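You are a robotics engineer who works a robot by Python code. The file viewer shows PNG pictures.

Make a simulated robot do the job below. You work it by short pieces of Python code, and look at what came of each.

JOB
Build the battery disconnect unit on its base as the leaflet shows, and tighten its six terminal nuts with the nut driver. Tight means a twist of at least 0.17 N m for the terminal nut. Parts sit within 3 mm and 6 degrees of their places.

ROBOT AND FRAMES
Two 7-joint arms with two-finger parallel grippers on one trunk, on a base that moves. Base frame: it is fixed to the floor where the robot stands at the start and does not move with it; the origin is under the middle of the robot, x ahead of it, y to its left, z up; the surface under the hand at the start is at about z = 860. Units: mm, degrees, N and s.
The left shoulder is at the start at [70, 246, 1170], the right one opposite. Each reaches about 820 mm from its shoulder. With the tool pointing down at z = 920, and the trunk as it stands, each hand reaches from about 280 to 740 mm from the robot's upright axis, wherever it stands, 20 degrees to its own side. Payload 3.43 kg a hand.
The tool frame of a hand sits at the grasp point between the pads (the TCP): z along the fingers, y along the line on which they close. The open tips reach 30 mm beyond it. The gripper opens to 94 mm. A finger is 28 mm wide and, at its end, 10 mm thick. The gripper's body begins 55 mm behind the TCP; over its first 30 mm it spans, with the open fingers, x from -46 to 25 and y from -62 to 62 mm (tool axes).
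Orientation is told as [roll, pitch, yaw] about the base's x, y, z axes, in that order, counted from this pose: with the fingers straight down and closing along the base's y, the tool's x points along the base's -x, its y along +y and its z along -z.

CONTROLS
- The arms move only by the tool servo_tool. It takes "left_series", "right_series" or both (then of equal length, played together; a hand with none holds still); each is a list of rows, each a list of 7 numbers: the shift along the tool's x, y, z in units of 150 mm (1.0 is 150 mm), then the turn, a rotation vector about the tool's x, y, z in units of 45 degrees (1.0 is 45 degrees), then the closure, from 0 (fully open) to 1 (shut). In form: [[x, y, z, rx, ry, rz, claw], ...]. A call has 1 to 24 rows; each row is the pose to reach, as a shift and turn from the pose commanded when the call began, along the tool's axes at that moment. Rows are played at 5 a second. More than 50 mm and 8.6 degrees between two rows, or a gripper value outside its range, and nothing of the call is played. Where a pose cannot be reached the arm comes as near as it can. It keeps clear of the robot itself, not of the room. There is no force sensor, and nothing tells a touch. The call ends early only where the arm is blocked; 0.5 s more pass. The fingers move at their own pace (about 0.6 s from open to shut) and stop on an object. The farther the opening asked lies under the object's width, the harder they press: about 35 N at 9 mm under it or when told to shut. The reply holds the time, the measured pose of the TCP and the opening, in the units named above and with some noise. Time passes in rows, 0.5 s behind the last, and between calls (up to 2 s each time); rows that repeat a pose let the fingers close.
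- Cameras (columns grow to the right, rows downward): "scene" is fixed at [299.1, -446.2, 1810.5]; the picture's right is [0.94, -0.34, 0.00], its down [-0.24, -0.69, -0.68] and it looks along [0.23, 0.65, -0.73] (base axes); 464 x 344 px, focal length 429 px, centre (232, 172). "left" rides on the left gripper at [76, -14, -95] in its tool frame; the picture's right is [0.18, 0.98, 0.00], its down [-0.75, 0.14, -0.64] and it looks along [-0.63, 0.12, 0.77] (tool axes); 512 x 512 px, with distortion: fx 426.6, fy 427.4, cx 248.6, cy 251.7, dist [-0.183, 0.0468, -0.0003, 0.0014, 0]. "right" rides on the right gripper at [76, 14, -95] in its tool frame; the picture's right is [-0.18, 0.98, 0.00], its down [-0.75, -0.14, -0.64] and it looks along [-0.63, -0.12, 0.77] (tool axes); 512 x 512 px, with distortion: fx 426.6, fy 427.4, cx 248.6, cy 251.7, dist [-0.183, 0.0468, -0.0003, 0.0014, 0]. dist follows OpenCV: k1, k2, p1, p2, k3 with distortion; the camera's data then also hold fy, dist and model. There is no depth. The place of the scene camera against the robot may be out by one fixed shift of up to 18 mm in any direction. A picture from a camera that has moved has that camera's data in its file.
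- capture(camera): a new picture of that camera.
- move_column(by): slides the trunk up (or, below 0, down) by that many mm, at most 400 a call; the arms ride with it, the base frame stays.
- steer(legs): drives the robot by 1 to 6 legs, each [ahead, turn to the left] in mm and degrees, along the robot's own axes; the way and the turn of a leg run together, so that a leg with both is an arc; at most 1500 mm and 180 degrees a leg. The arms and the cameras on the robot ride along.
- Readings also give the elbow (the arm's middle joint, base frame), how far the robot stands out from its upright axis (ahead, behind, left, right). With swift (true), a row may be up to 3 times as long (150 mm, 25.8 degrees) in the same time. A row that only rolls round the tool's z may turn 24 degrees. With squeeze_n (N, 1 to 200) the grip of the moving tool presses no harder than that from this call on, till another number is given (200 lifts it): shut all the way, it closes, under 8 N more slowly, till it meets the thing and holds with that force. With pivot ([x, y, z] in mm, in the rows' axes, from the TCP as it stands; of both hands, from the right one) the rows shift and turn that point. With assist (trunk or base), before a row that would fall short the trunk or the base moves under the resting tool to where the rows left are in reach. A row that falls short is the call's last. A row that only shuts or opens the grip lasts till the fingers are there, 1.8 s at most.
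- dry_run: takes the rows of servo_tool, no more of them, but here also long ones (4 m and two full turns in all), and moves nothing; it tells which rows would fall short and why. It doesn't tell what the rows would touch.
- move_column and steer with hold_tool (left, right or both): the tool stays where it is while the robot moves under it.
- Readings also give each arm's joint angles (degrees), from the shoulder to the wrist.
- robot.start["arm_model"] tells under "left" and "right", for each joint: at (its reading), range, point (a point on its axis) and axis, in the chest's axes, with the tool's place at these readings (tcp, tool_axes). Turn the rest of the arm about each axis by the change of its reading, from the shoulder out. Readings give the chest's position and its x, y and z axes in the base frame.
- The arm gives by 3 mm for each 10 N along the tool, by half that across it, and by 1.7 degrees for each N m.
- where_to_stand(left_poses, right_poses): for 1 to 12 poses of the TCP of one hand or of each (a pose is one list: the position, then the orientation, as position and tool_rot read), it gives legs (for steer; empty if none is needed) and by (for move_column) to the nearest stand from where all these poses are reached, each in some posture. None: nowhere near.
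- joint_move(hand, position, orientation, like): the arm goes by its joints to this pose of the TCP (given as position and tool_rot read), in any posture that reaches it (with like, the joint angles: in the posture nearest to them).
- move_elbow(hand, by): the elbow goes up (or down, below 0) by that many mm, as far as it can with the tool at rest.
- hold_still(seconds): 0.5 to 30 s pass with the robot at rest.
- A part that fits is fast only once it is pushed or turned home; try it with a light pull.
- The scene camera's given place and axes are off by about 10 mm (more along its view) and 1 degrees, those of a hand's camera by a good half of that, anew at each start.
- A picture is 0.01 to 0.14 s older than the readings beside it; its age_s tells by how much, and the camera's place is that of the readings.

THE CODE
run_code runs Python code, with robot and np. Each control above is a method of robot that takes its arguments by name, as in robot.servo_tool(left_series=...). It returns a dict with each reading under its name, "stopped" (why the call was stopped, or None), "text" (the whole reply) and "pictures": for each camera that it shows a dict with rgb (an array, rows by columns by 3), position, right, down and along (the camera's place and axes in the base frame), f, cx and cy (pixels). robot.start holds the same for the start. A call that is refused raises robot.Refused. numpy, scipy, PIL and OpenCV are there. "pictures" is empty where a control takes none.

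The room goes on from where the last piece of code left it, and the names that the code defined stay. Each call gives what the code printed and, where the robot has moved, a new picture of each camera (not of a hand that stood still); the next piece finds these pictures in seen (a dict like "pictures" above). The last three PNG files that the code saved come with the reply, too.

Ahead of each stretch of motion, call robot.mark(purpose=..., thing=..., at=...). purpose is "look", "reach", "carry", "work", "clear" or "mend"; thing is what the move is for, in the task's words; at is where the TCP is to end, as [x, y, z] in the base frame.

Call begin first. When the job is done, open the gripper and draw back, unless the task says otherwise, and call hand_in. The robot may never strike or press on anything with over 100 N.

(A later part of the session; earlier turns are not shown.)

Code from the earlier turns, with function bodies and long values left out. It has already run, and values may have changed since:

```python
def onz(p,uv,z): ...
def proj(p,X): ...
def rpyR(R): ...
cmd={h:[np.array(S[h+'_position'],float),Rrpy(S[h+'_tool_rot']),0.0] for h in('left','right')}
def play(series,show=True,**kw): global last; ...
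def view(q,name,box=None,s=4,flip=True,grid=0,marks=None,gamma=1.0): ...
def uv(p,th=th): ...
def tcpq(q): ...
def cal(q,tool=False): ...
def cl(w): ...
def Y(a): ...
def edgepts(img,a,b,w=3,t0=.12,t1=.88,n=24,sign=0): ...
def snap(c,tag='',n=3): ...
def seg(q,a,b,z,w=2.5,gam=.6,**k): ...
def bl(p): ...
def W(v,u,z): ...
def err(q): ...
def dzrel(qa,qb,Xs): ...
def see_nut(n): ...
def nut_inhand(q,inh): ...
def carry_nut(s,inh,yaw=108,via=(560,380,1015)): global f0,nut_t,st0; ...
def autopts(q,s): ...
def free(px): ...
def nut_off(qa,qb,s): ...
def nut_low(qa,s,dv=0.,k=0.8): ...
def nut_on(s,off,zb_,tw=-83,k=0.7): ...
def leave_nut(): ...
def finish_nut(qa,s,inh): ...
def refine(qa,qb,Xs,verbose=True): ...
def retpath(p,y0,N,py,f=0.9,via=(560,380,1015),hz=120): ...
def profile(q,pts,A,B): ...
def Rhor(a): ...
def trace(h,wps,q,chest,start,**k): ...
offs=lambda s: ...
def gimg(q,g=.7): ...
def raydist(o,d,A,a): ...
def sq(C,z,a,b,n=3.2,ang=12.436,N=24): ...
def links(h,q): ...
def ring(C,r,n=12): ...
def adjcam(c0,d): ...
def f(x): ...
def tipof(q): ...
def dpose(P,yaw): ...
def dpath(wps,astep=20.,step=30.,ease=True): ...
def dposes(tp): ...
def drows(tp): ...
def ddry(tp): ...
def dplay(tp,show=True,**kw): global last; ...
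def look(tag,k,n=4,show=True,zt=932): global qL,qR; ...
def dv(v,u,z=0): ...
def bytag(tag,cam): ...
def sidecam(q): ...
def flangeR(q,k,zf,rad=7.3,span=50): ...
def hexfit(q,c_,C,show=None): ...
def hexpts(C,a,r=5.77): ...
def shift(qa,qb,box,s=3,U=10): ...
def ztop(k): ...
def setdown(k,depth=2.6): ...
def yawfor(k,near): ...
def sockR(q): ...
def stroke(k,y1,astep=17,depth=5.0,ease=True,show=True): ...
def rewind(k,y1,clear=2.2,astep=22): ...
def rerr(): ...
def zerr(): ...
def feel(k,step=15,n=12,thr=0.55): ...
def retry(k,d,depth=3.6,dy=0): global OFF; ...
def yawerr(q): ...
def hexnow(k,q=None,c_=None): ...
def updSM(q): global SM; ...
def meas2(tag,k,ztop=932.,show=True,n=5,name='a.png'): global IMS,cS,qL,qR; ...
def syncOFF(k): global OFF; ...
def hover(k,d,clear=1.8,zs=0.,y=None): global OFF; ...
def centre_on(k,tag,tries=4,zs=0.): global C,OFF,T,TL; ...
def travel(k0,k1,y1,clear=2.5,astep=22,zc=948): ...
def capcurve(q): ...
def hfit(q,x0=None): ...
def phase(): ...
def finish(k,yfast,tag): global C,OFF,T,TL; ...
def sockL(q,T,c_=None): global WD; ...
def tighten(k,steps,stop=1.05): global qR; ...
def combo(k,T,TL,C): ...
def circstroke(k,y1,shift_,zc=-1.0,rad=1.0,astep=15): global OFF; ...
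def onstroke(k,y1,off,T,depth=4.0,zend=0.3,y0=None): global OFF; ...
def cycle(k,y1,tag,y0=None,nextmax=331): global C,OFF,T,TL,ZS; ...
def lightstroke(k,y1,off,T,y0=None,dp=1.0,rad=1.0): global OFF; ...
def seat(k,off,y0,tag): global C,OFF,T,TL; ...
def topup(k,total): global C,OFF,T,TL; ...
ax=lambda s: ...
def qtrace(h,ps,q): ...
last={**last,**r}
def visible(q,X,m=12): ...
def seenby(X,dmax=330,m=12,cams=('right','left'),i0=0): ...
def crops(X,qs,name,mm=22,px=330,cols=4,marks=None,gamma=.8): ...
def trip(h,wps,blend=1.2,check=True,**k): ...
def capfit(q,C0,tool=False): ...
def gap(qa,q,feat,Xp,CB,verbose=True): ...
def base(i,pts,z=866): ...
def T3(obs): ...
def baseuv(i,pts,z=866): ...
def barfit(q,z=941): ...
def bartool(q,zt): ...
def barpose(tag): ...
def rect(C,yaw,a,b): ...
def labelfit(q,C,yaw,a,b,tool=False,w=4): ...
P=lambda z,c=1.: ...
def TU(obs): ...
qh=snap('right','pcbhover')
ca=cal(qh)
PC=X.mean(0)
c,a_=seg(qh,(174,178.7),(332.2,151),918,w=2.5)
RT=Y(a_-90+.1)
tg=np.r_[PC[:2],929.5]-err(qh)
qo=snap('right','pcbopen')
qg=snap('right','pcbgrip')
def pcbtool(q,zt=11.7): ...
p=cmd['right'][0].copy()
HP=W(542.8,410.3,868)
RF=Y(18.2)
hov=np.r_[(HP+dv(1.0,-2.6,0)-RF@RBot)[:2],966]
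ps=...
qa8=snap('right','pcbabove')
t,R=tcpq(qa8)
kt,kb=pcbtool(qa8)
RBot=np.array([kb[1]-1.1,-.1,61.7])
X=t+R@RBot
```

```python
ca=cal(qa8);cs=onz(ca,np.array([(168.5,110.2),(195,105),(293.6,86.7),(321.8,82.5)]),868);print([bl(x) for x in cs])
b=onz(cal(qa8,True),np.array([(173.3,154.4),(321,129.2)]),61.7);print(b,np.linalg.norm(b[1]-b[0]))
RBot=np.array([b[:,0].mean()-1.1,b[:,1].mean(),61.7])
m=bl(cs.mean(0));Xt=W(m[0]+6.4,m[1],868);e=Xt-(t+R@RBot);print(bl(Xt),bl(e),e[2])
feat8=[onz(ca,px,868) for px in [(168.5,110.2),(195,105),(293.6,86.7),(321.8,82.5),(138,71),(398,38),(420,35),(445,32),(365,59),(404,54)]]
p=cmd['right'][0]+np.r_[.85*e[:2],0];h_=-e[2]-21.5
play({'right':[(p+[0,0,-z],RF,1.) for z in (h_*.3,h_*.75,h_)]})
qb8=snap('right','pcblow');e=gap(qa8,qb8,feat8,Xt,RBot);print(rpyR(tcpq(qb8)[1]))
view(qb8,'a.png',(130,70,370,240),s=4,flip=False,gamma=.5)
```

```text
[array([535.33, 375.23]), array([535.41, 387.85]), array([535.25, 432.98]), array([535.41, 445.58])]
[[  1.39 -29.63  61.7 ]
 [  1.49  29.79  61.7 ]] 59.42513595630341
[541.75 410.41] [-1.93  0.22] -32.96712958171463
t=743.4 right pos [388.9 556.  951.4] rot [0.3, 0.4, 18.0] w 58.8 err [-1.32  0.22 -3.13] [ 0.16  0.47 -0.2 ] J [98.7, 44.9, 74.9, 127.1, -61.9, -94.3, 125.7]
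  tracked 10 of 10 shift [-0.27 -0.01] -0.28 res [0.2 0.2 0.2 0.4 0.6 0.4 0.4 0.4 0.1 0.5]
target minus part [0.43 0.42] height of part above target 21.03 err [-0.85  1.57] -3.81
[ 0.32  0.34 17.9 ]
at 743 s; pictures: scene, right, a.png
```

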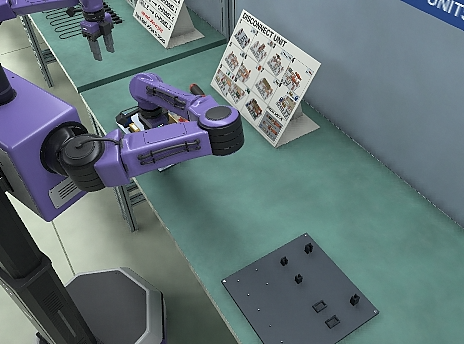

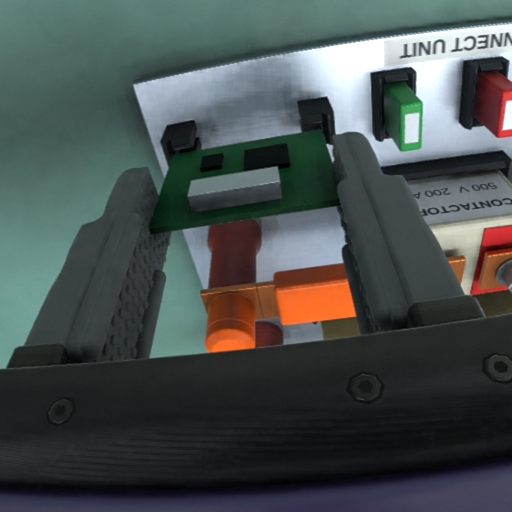

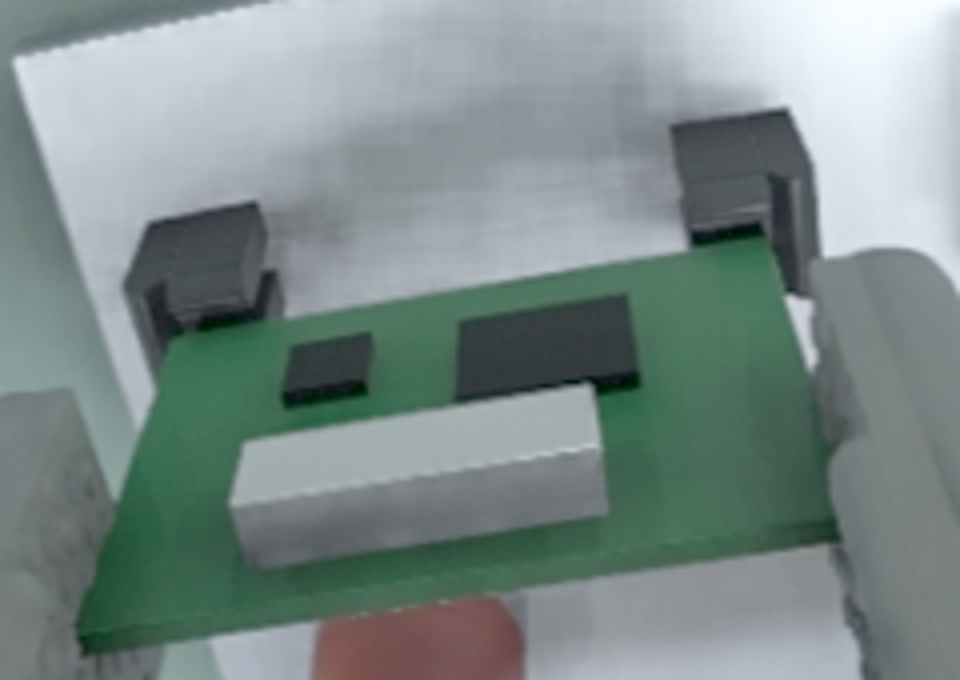

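```python
robot.mark(purpose='work',thing='circuit board',at=[Xt[0],Xt[1],930])
p=cmd['right'][0]+np.r_[.8*e[:2],0];z0=p[2]+e[2]
play({'right':[P(z) for z in (19,16,12,7,2)]})
qc8=snap('right','pcbin');e=gap(qa8,qc8,feat8,Xt,RBot);pcbtool(qc8)
if -e[2]<4:
    z0=cmd['right'][0][2]+e[2]
    play({'right':[P(z) for z in (-1,-4.5,-7)]})
    qd8=snap('right','pcbpress');e=gap(qa8,qd8,feat8,Xt,RBot);pcbtool(qd8)
    view(qd8,'a.png',(130,90,370,260),s=4,flip=False,gamma=.5)
```

```text
t=745.1 right pos [389.4 558.  931.4] rot [0.0, -0.1, 17.9] w 58.8 err [-1.05  1.8  -4.11] [ 0.03 -0.1  -0.3 ] J [96.3, 44.1, 74.0, 126.5, -65.5, -93.3, 126.1]
  tracked 10 of 10 shift [-0.76  0.18] -0.04 res [0.2 0.2 0.1 0.4 0.5 0.3 0.3 0.3 0.7 1. ]
target minus part [-0.34 -0.09] height of part above target 1.98 err [-0.84  2.15] -3.82
top x 0.99 yaw 0.24 bottom x 0.3 yaw -0.03
t=746.0 right pos [389.7 559.1 930.5] rot [0.1, -0.2, 17.9] w 58.8 err [-0.75  2.9   3.98] [ 0.16 -0.16 -0.3 ] J [95.9, 44.1, 73.7, 126.2, -66.3, -92.8, 125.7]
  tracked 10 of 10 shift [-0.73 -0.12] -0.38 res [0.3 1.2 1.8 0.7 0.7 0.3 0.5 0.3 0.7 0.8]
target minus part [-0.4  -0.19] height of part above target -0.86 err [-0.94  2.09] 2.32
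top x 1.01 yaw 0.24 bottom x 0.31 yaw -0.08
at 746 s; pictures: scene, right, a.png
```

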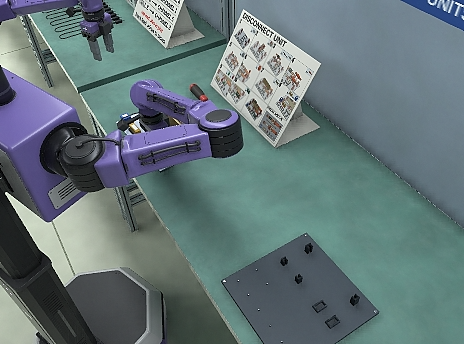

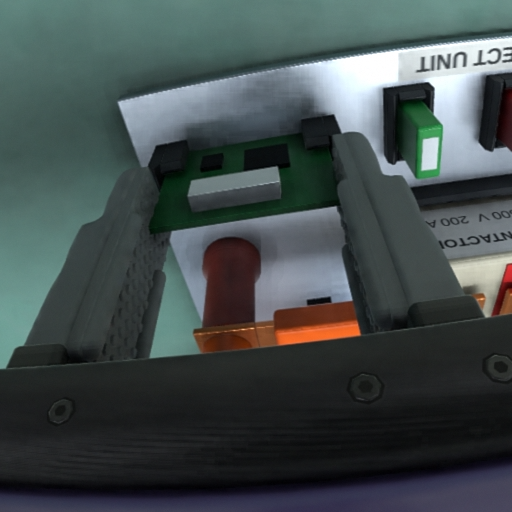

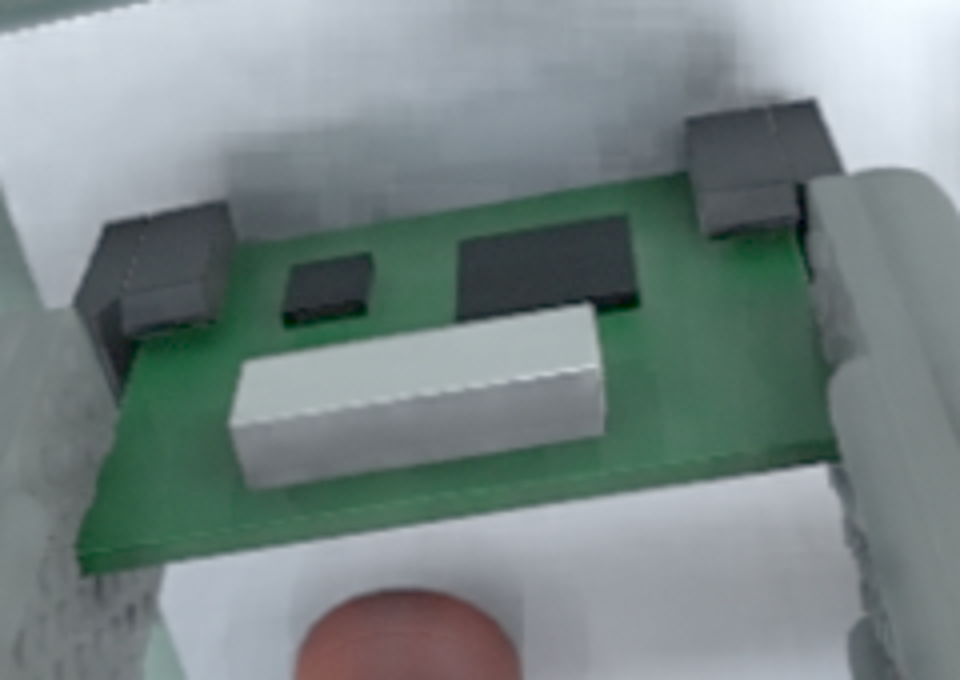

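```python
z0-=.8
play({'right':[P(z) for z in (-2.5,1,4)]})
qe8=snap('right','pcbpull');e=gap(qa8,qe8,feat8,Xt,RBot);pcbtool(qe8)
view(qe8,'a.png',(130,90,370,260),s=4,flip=False,gamma=.5)
```

```text
t=747.1 right pos [390.1 557.7 931.7] rot [0.0, 0.2, 18.0] w 58.8 err [-0.35  1.5  -5.02] [-0.06  0.19 -0.2 ] J [96.6, 44.2, 73.6, 126.4, -65.4, -92.8, 125.6]
  tracked 10 of 10 shift [ 0.13 -0.17] -0.16 res [0.5 7.5 0.5 0.5 0.4 0.2 0.3 0.2 0.6 0.8]
target minus part [-0.28  0.45] height of part above target 1.37 err [-0.64  1.51] -5.65
top x 0.99 yaw 0.22 bottom x 0.3 yaw 0.08
at 747 s; pictures: scene, a.png
```

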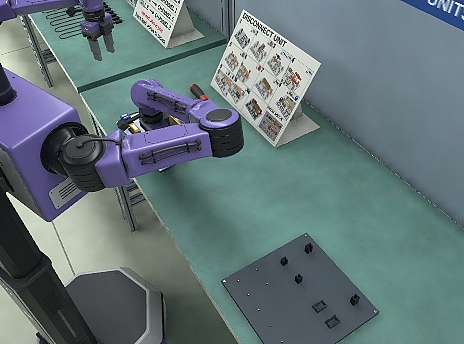

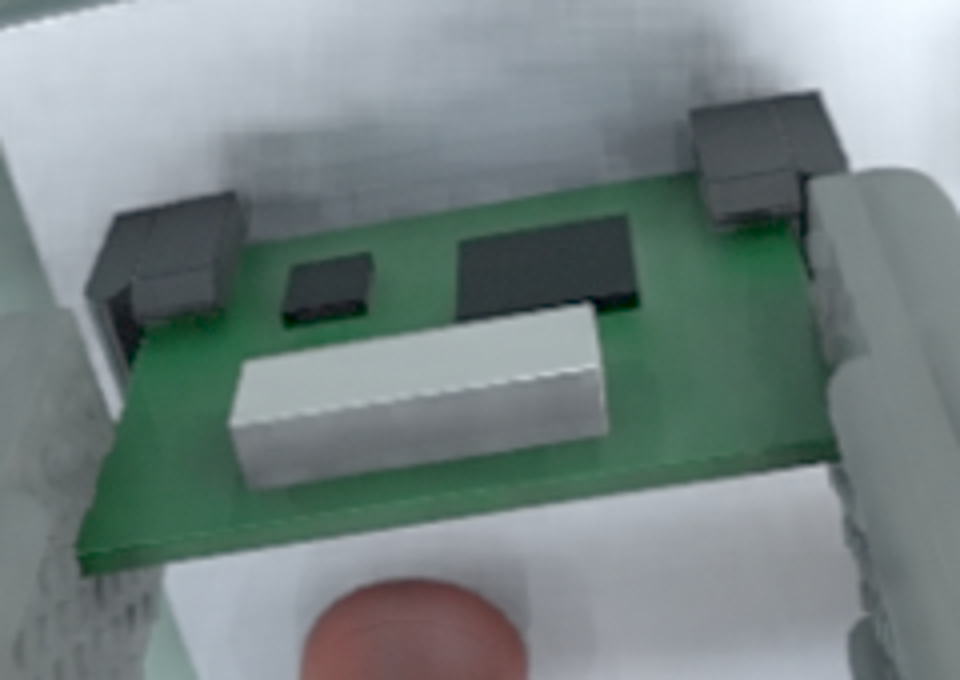

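```python
play({'right':[P(z) for z in (11,19,23,22,19,14,7,0,-5,-9,-11)]})
qf8=snap('right','pcbpress2');e=gap(qa8,qf8,feat8,Xt,RBot);pcbtool(qf8)
play({'right':[P(z) for z in (-5.5,0,3,4.5)]})
qg8=snap('right','pcbpull2');e=gap(qa8,qg8,feat8,Xt,RBot);pcbtool(qg8)
view(qf8,'a.png',(130,90,370,260),s=4,flip=False,gamma=.5);view(qg8,'b.png',(130,90,370,260),s=4,flip=False,gamma=.5)
```

```text
t=749.5 right pos [388.8 558.4 928.4] rot [0.1, -0.3, 17.9] w 58.8 err [-1.65  2.2   6.68] [ 0.19 -0.25 -0.3 ] J [96.8, 43.8, 73.2, 126.2, -65.9, -92.5, 125.7]
  tracked 10 of 10 shift [-0.09  0.1 ] 0.02 res [0.2 1.8 0.5 1.  0.5 0.1 0.5 0.1 1.  1.1]
target minus part [-0.47 -0.35] height of part above target -0.92 err [-1.04  2.32] 7.06
top x 1.02 yaw 0.19 bottom x 0.3 yaw -0.04
t=750.9 right pos [389.3 557.9 933.3] rot [0.0, 0.1, 17.9] w 58.8 err [-1.15  1.7  -3.92] [-0.03  0.1  -0.3 ] J [98.0, 44.0, 73.0, 126.5, -64.5, -92.5, 125.5]
  tracked 10 of 10 shift [-0.43 -0.01] -0.2 res [0.2 0.5 0.4 0.4 0.4 0.1 0.4 0.1 0.9 1.1]
target minus part [-0.25 -0.11] height of part above target 3.06 err [-0.72  2.15] -4.46
top x 1.0 yaw 0.21 bottom x 0.28 yaw 0.11
at 751 s; pictures: scene, a.png, b.png
```

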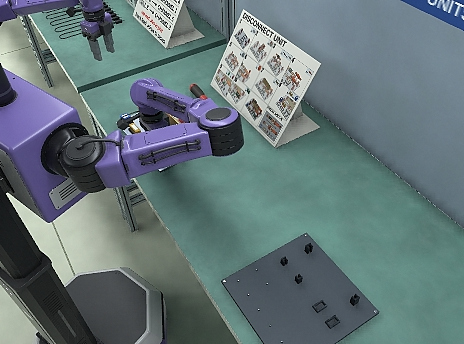

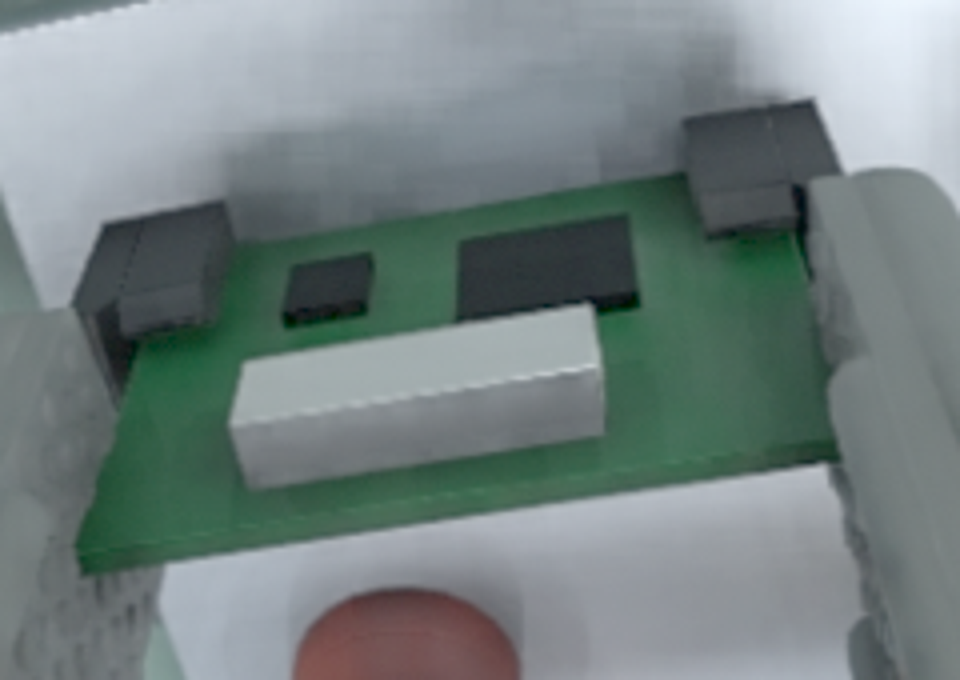

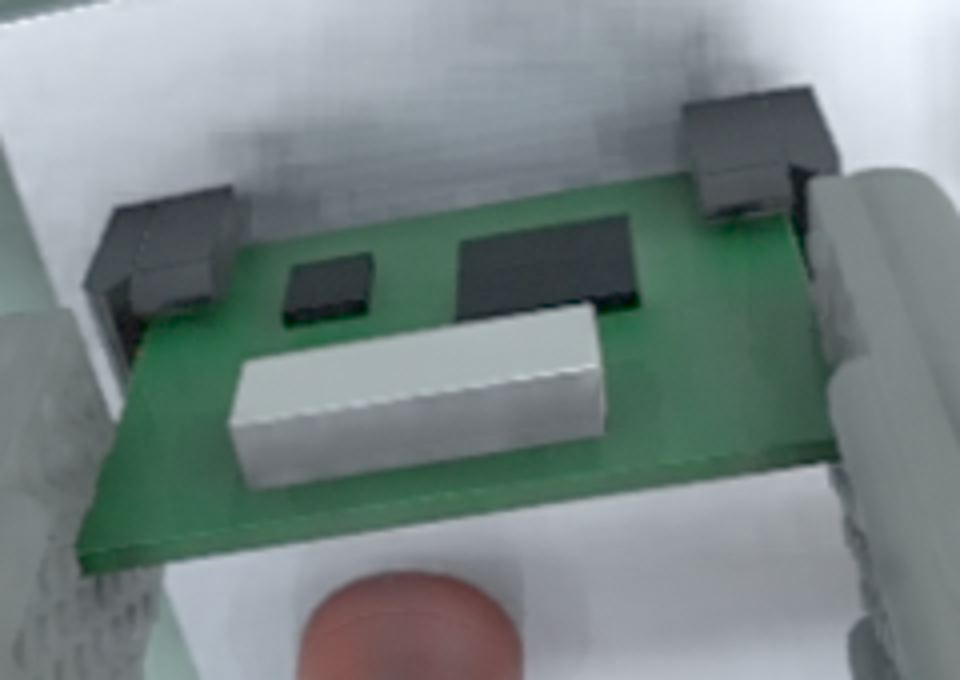

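```python
play({'right':[P(z) for z in (2,-.5,-1.5)]})
robot.mark(purpose='clear',thing='circuit board',at=list(W(575,420,1050)))
play({'right':[P(-1,cl(64)),P(-.5,cl(72))]})
qh8=snap('right','pcblet');e=gap(qa8,qh8,feat8,Xt,RBot);pcbtool(qh8)
view(qh8,'a.png',(130,90,370,260),s=4,flip=False,gamma=.5)
```

```text
t=751.7 right pos [389.9 558.6 928.9] rot [0.1, -0.2, 17.9] w 58.8 err [-0.55  2.4  -2.32] [ 0.16 -0.16 -0.3 ] J [96.4, 44.0, 73.7, 126.3, -65.7, -92.9, 125.9]
t=752.7 right pos [388.2 557.3 927. ] rot [0.1, 0.1, 17.9] w 71.7 err [-2.25  1.1  -5.22] [ 0.06  0.13 -0.3 ] J [96.2, 44.1, 73.6, 126.4, -65.9, -92.6, 125.7]
  tracked 10 of 10 shift [-0.41  0.57] -0.26 res [0.2 1.  0.5 0.4 0.7 0.1 0.5 0.1 0.9 1.1]
target minus part [ 1.19 -0.73] height of part above target -2.25 err [-2.18  2.57] -4.77
top x 0.64 yaw -0.54 bottom x 1.38 yaw -1.02
at 753 s; pictures: scene, right, a.png
```

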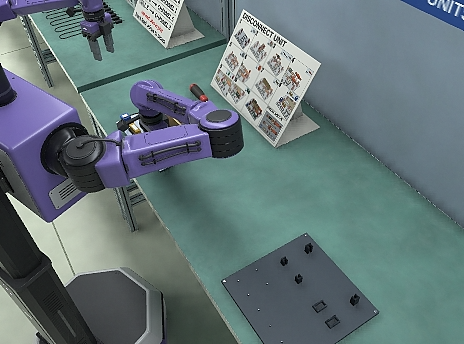

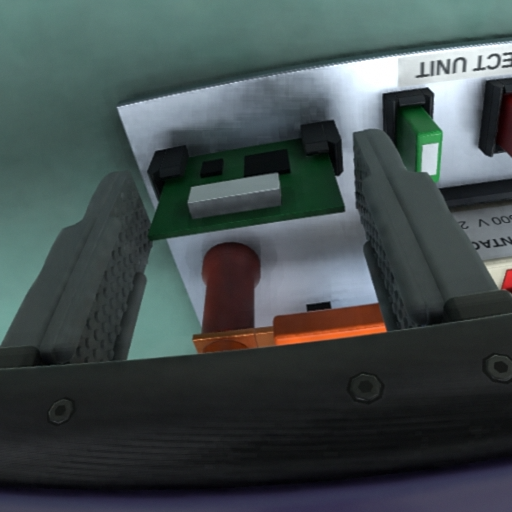

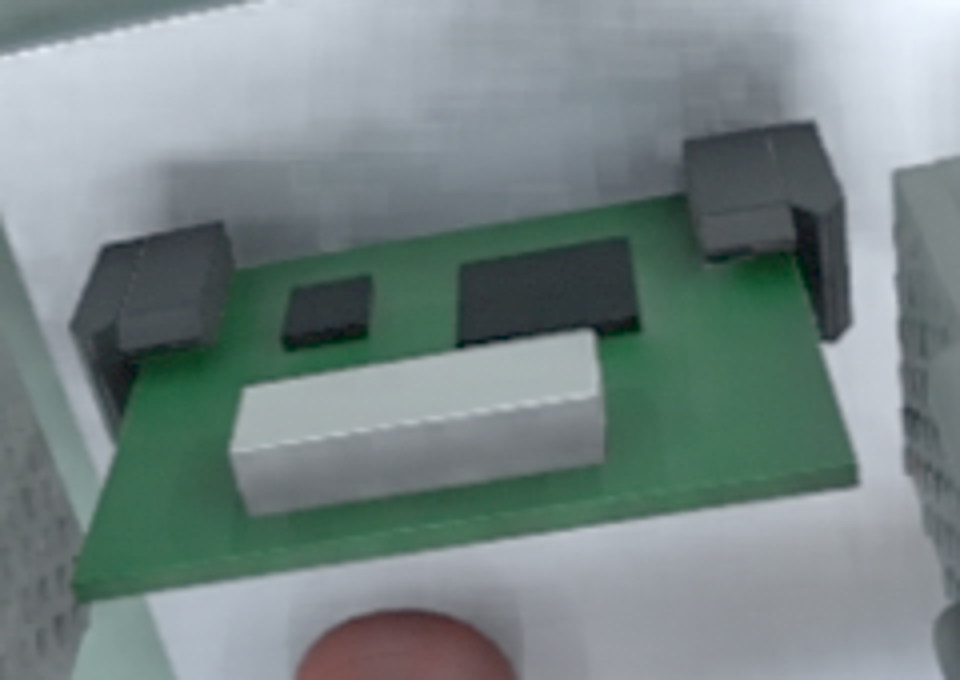

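```python
p=cmd['right'][0].copy();fin=W(540,490,1105)
robot.mark(purpose='clear',thing='circuit board',at=list(fin))
ps=trip('right',[(p+[0,0,45],RF,cl(72),22),(p+[0,0,80]+dv(0,10,0),RF,cl(84)),(fin,RF,0.)],blend=.7)
play({'right':ps})
qz=snap('right','final');qzl=snap('left','final');qzs=snap('scene','final')
view(qz,'a.png',(30,0,480,360),s=2.8,flip=True,gamma=.7)
view(qzs,'b.png',(90,60,260,200),s=6,flip=False,gamma=.8)
view(qzl,'c.png',s=2,flip=False,gamma=.8)
```

```text
7 J [ 117.   28.   84.  111.  -32. -107.  131.] elbow [ 479.  318. 1293.] min z 1199 margin 17 (J4) perr 0 | every row is in reach
t=754.7 right pos [ 360.1  633.4 1099.1] rot [-0.1, 0.2, 17.9] w 92.5 err [-2.05  0.51 -5.9 ] [-0.16  0.16 -0.3 ] J [116.1, 27.8, 83.7, 111.0, -32.6, -106.2, 131.2]
at 755 s; pictures: scene, right, a.png, b.png, c.png
```

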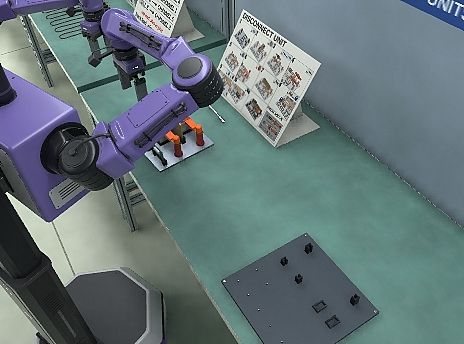

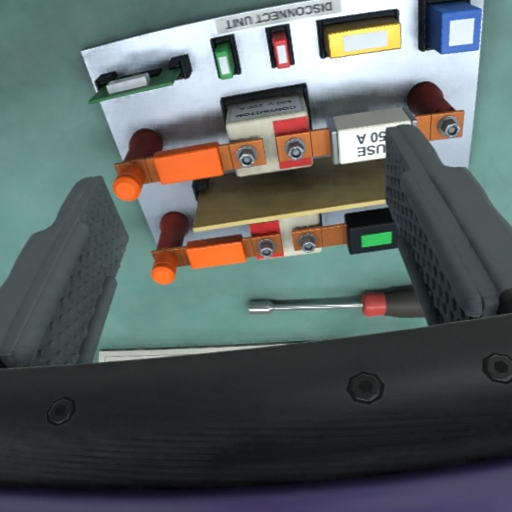

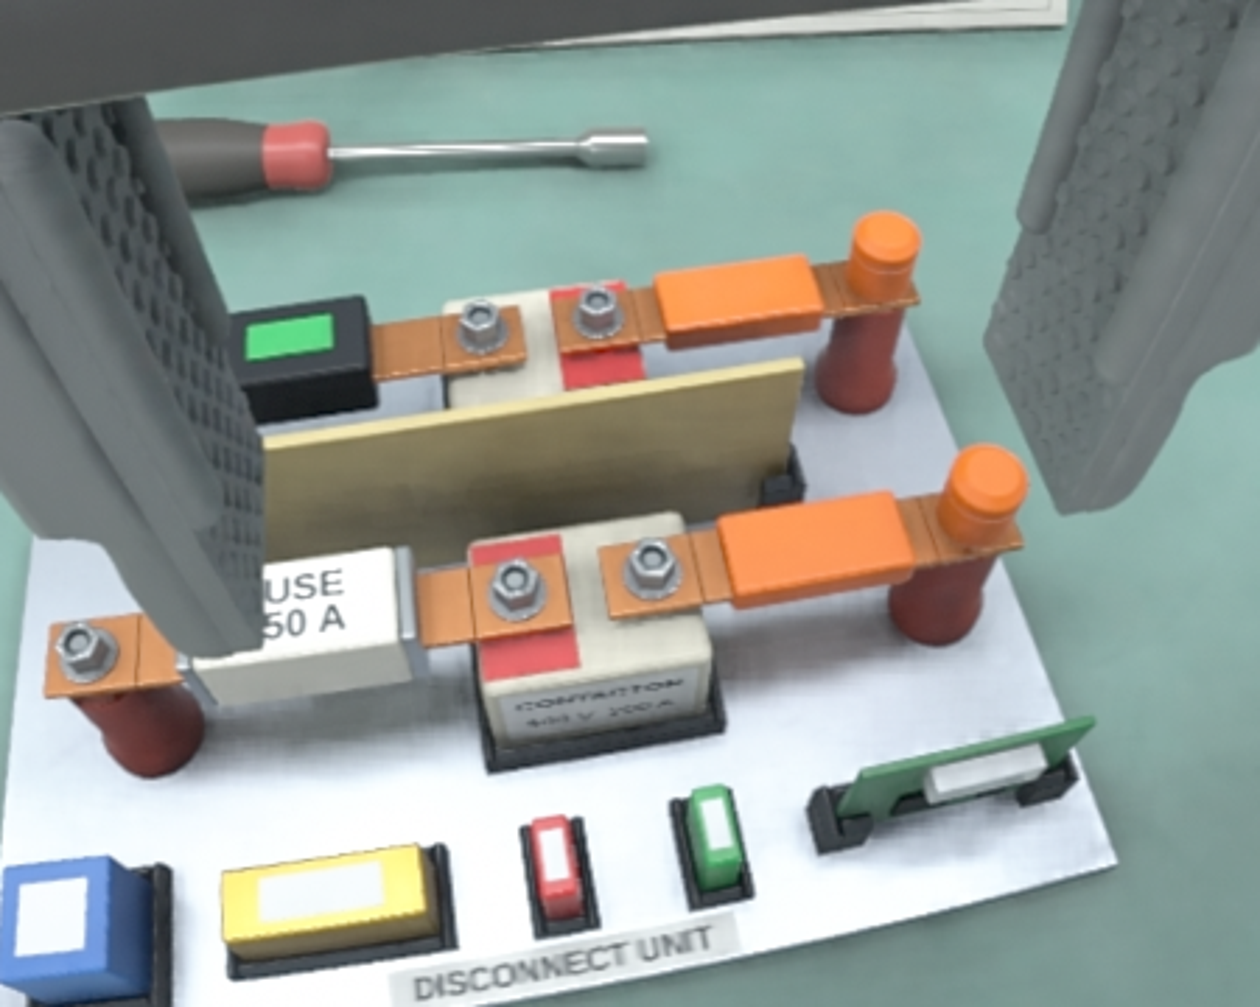

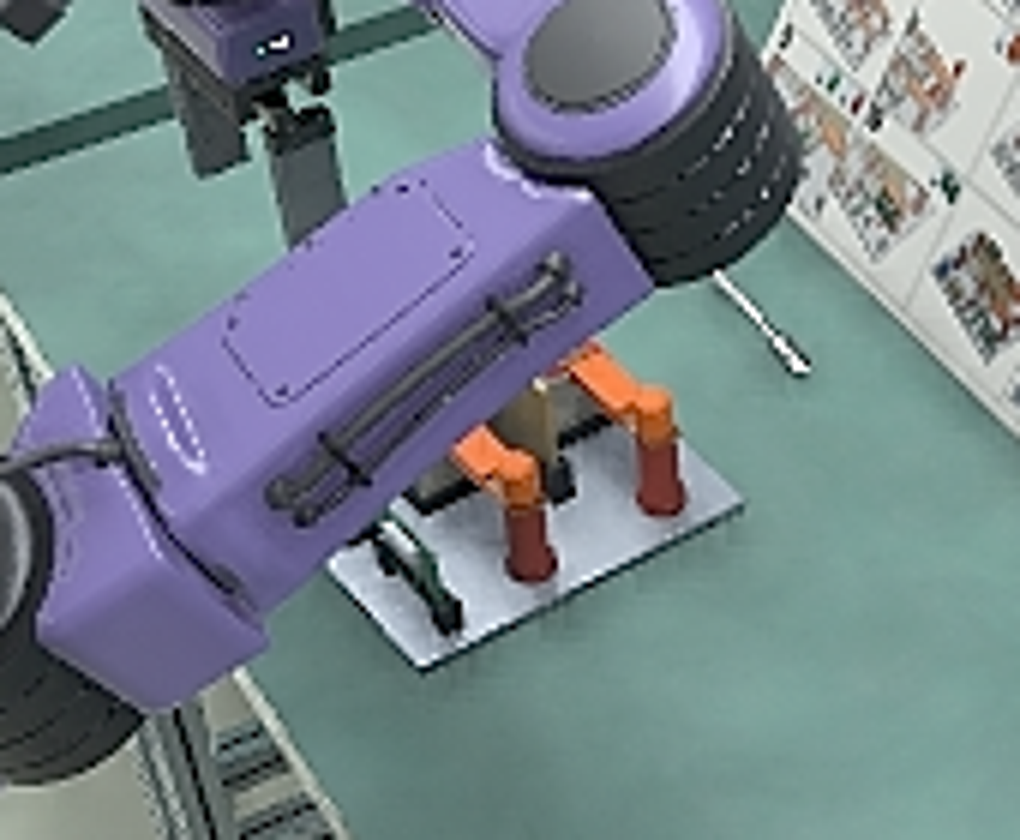

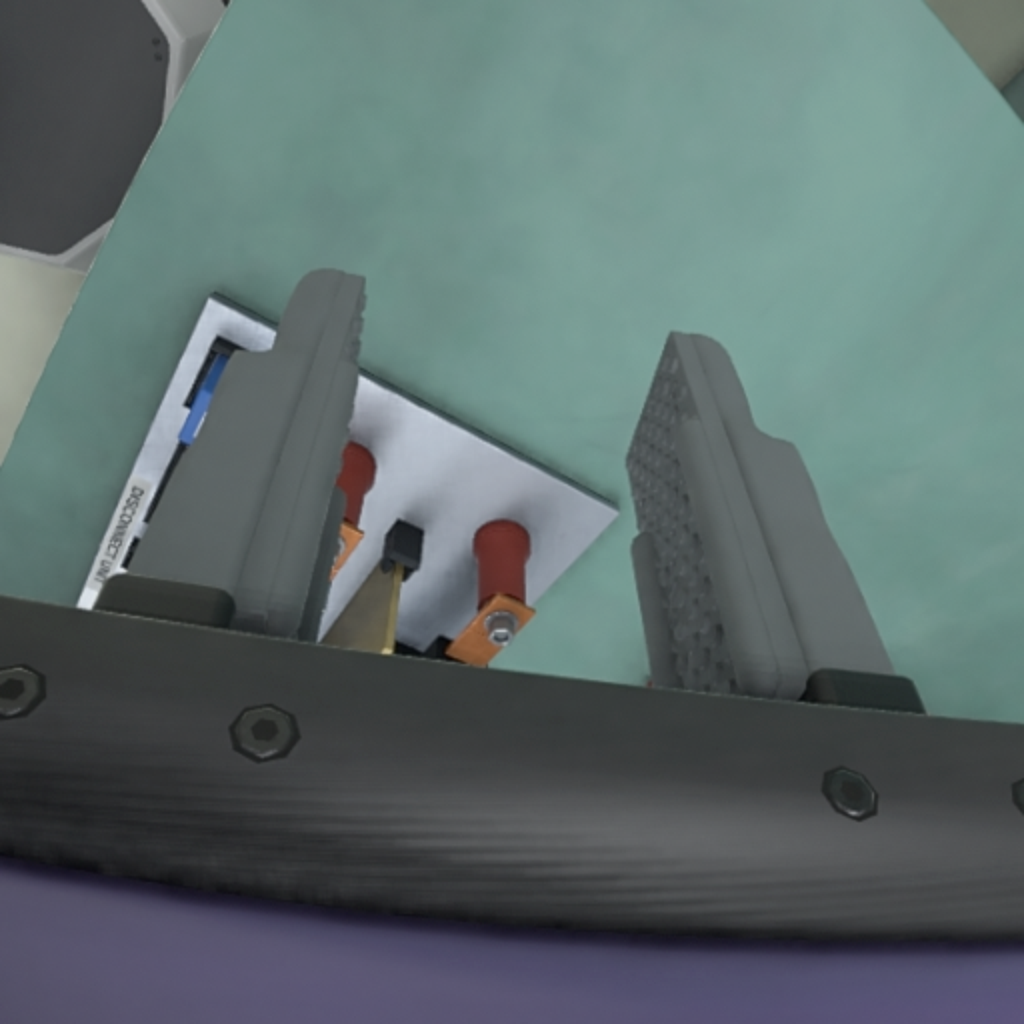

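```python
ca=cal(qz)
pts=np.r_[rect(W(542,410.4,918),18,2.2,60),rect(W(643,515.3,941),18,4,170),rect(W(542.6,473.4,895),18,12,5.4),rect(W(542.8,513.6,895),18,12,5.4),rect(W(542.8,570.6,893),108,30,10.8),rect(W(542.6,633.8,901),18,16.8,16.8),[W(600.7+.9,392.5,942.7),W(684.7,392.9,942.7)]]
view(qz,'a.png',(70,0,490,300),s=3,flip=False,marks=proj(ca,pts),gamma=.7)
view(qz,'b.png',(75,45,205,115),s=9,flip=False,marks=proj(ca,pts[:4]),grid=10,gamma=.7)
c,a_=seg(qz,tuple(proj(ca,W(645,440,941))),tuple(proj(ca,W(645,560,941))),941,w=3);print('barrier top rear edge',bl(np.r_[c,0]),a_)
c,a_=seg(qz,tuple(proj(ca,W(543,384,918))),tuple(proj(ca,W(543,436,918))),918,w=3);print('board top rear edge',bl(np.r_[c,0]),a_)
print(last['left_gripper_width'],last['right_gripper_width'])
```

```text
barrier top rear edge [644.36 501.15] 108.34847870505357
board top rear edge [542.73 409.74] 107.86734174355351
49.6 92.5
at 755 s; pictures: a.png, b.png
```

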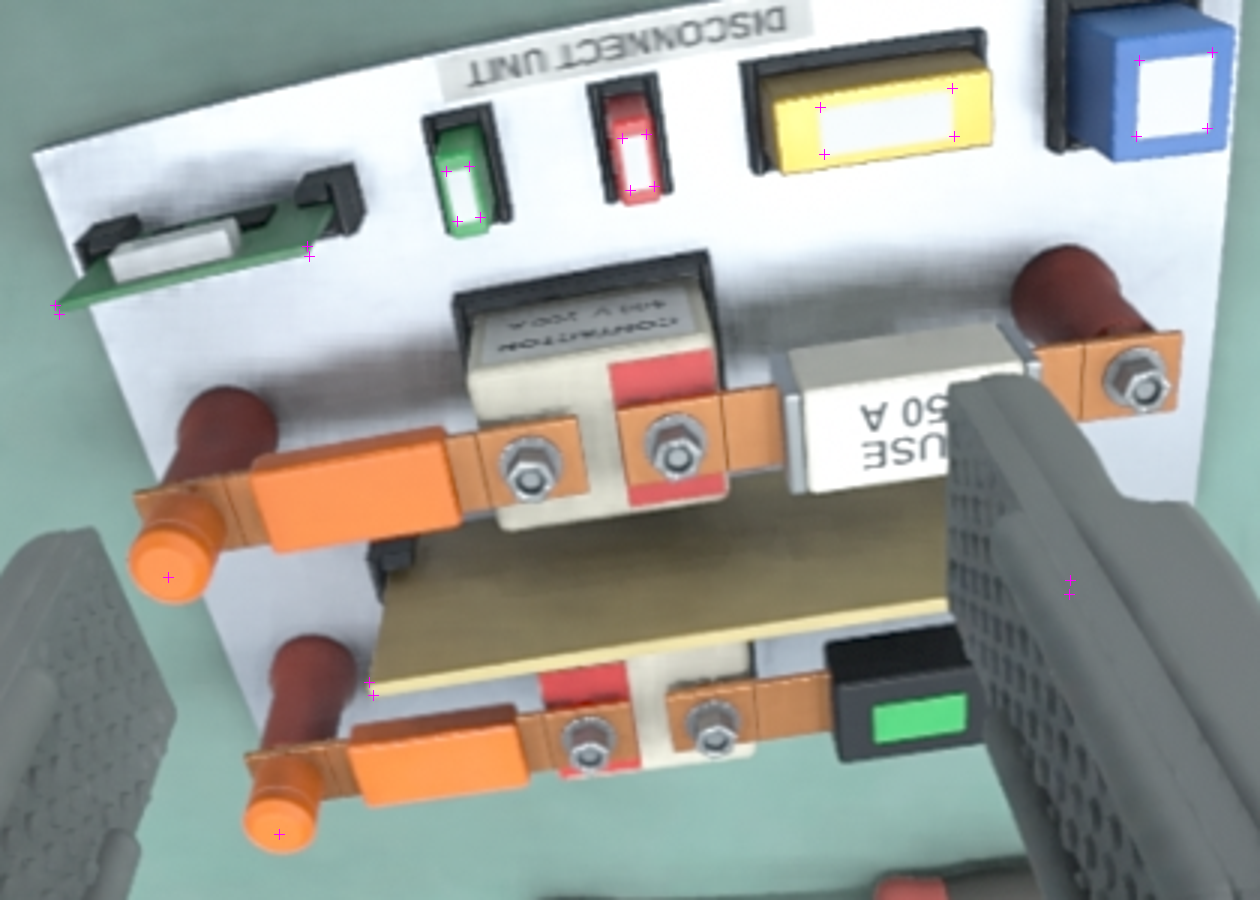

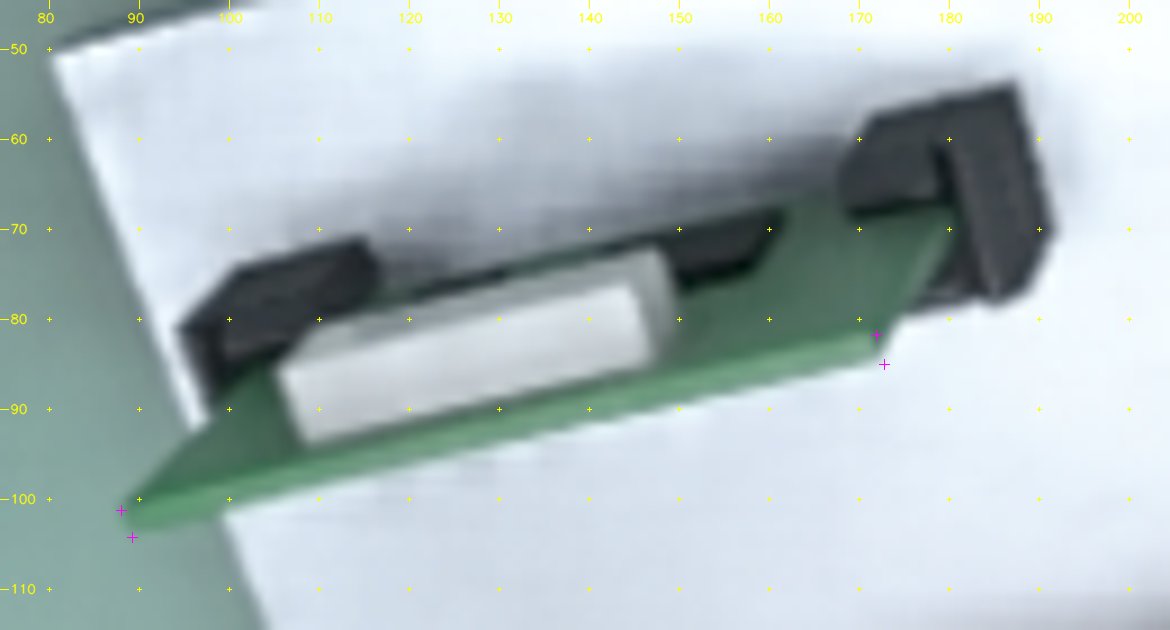

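Request:
hand_in()

```text
Handed in.
```

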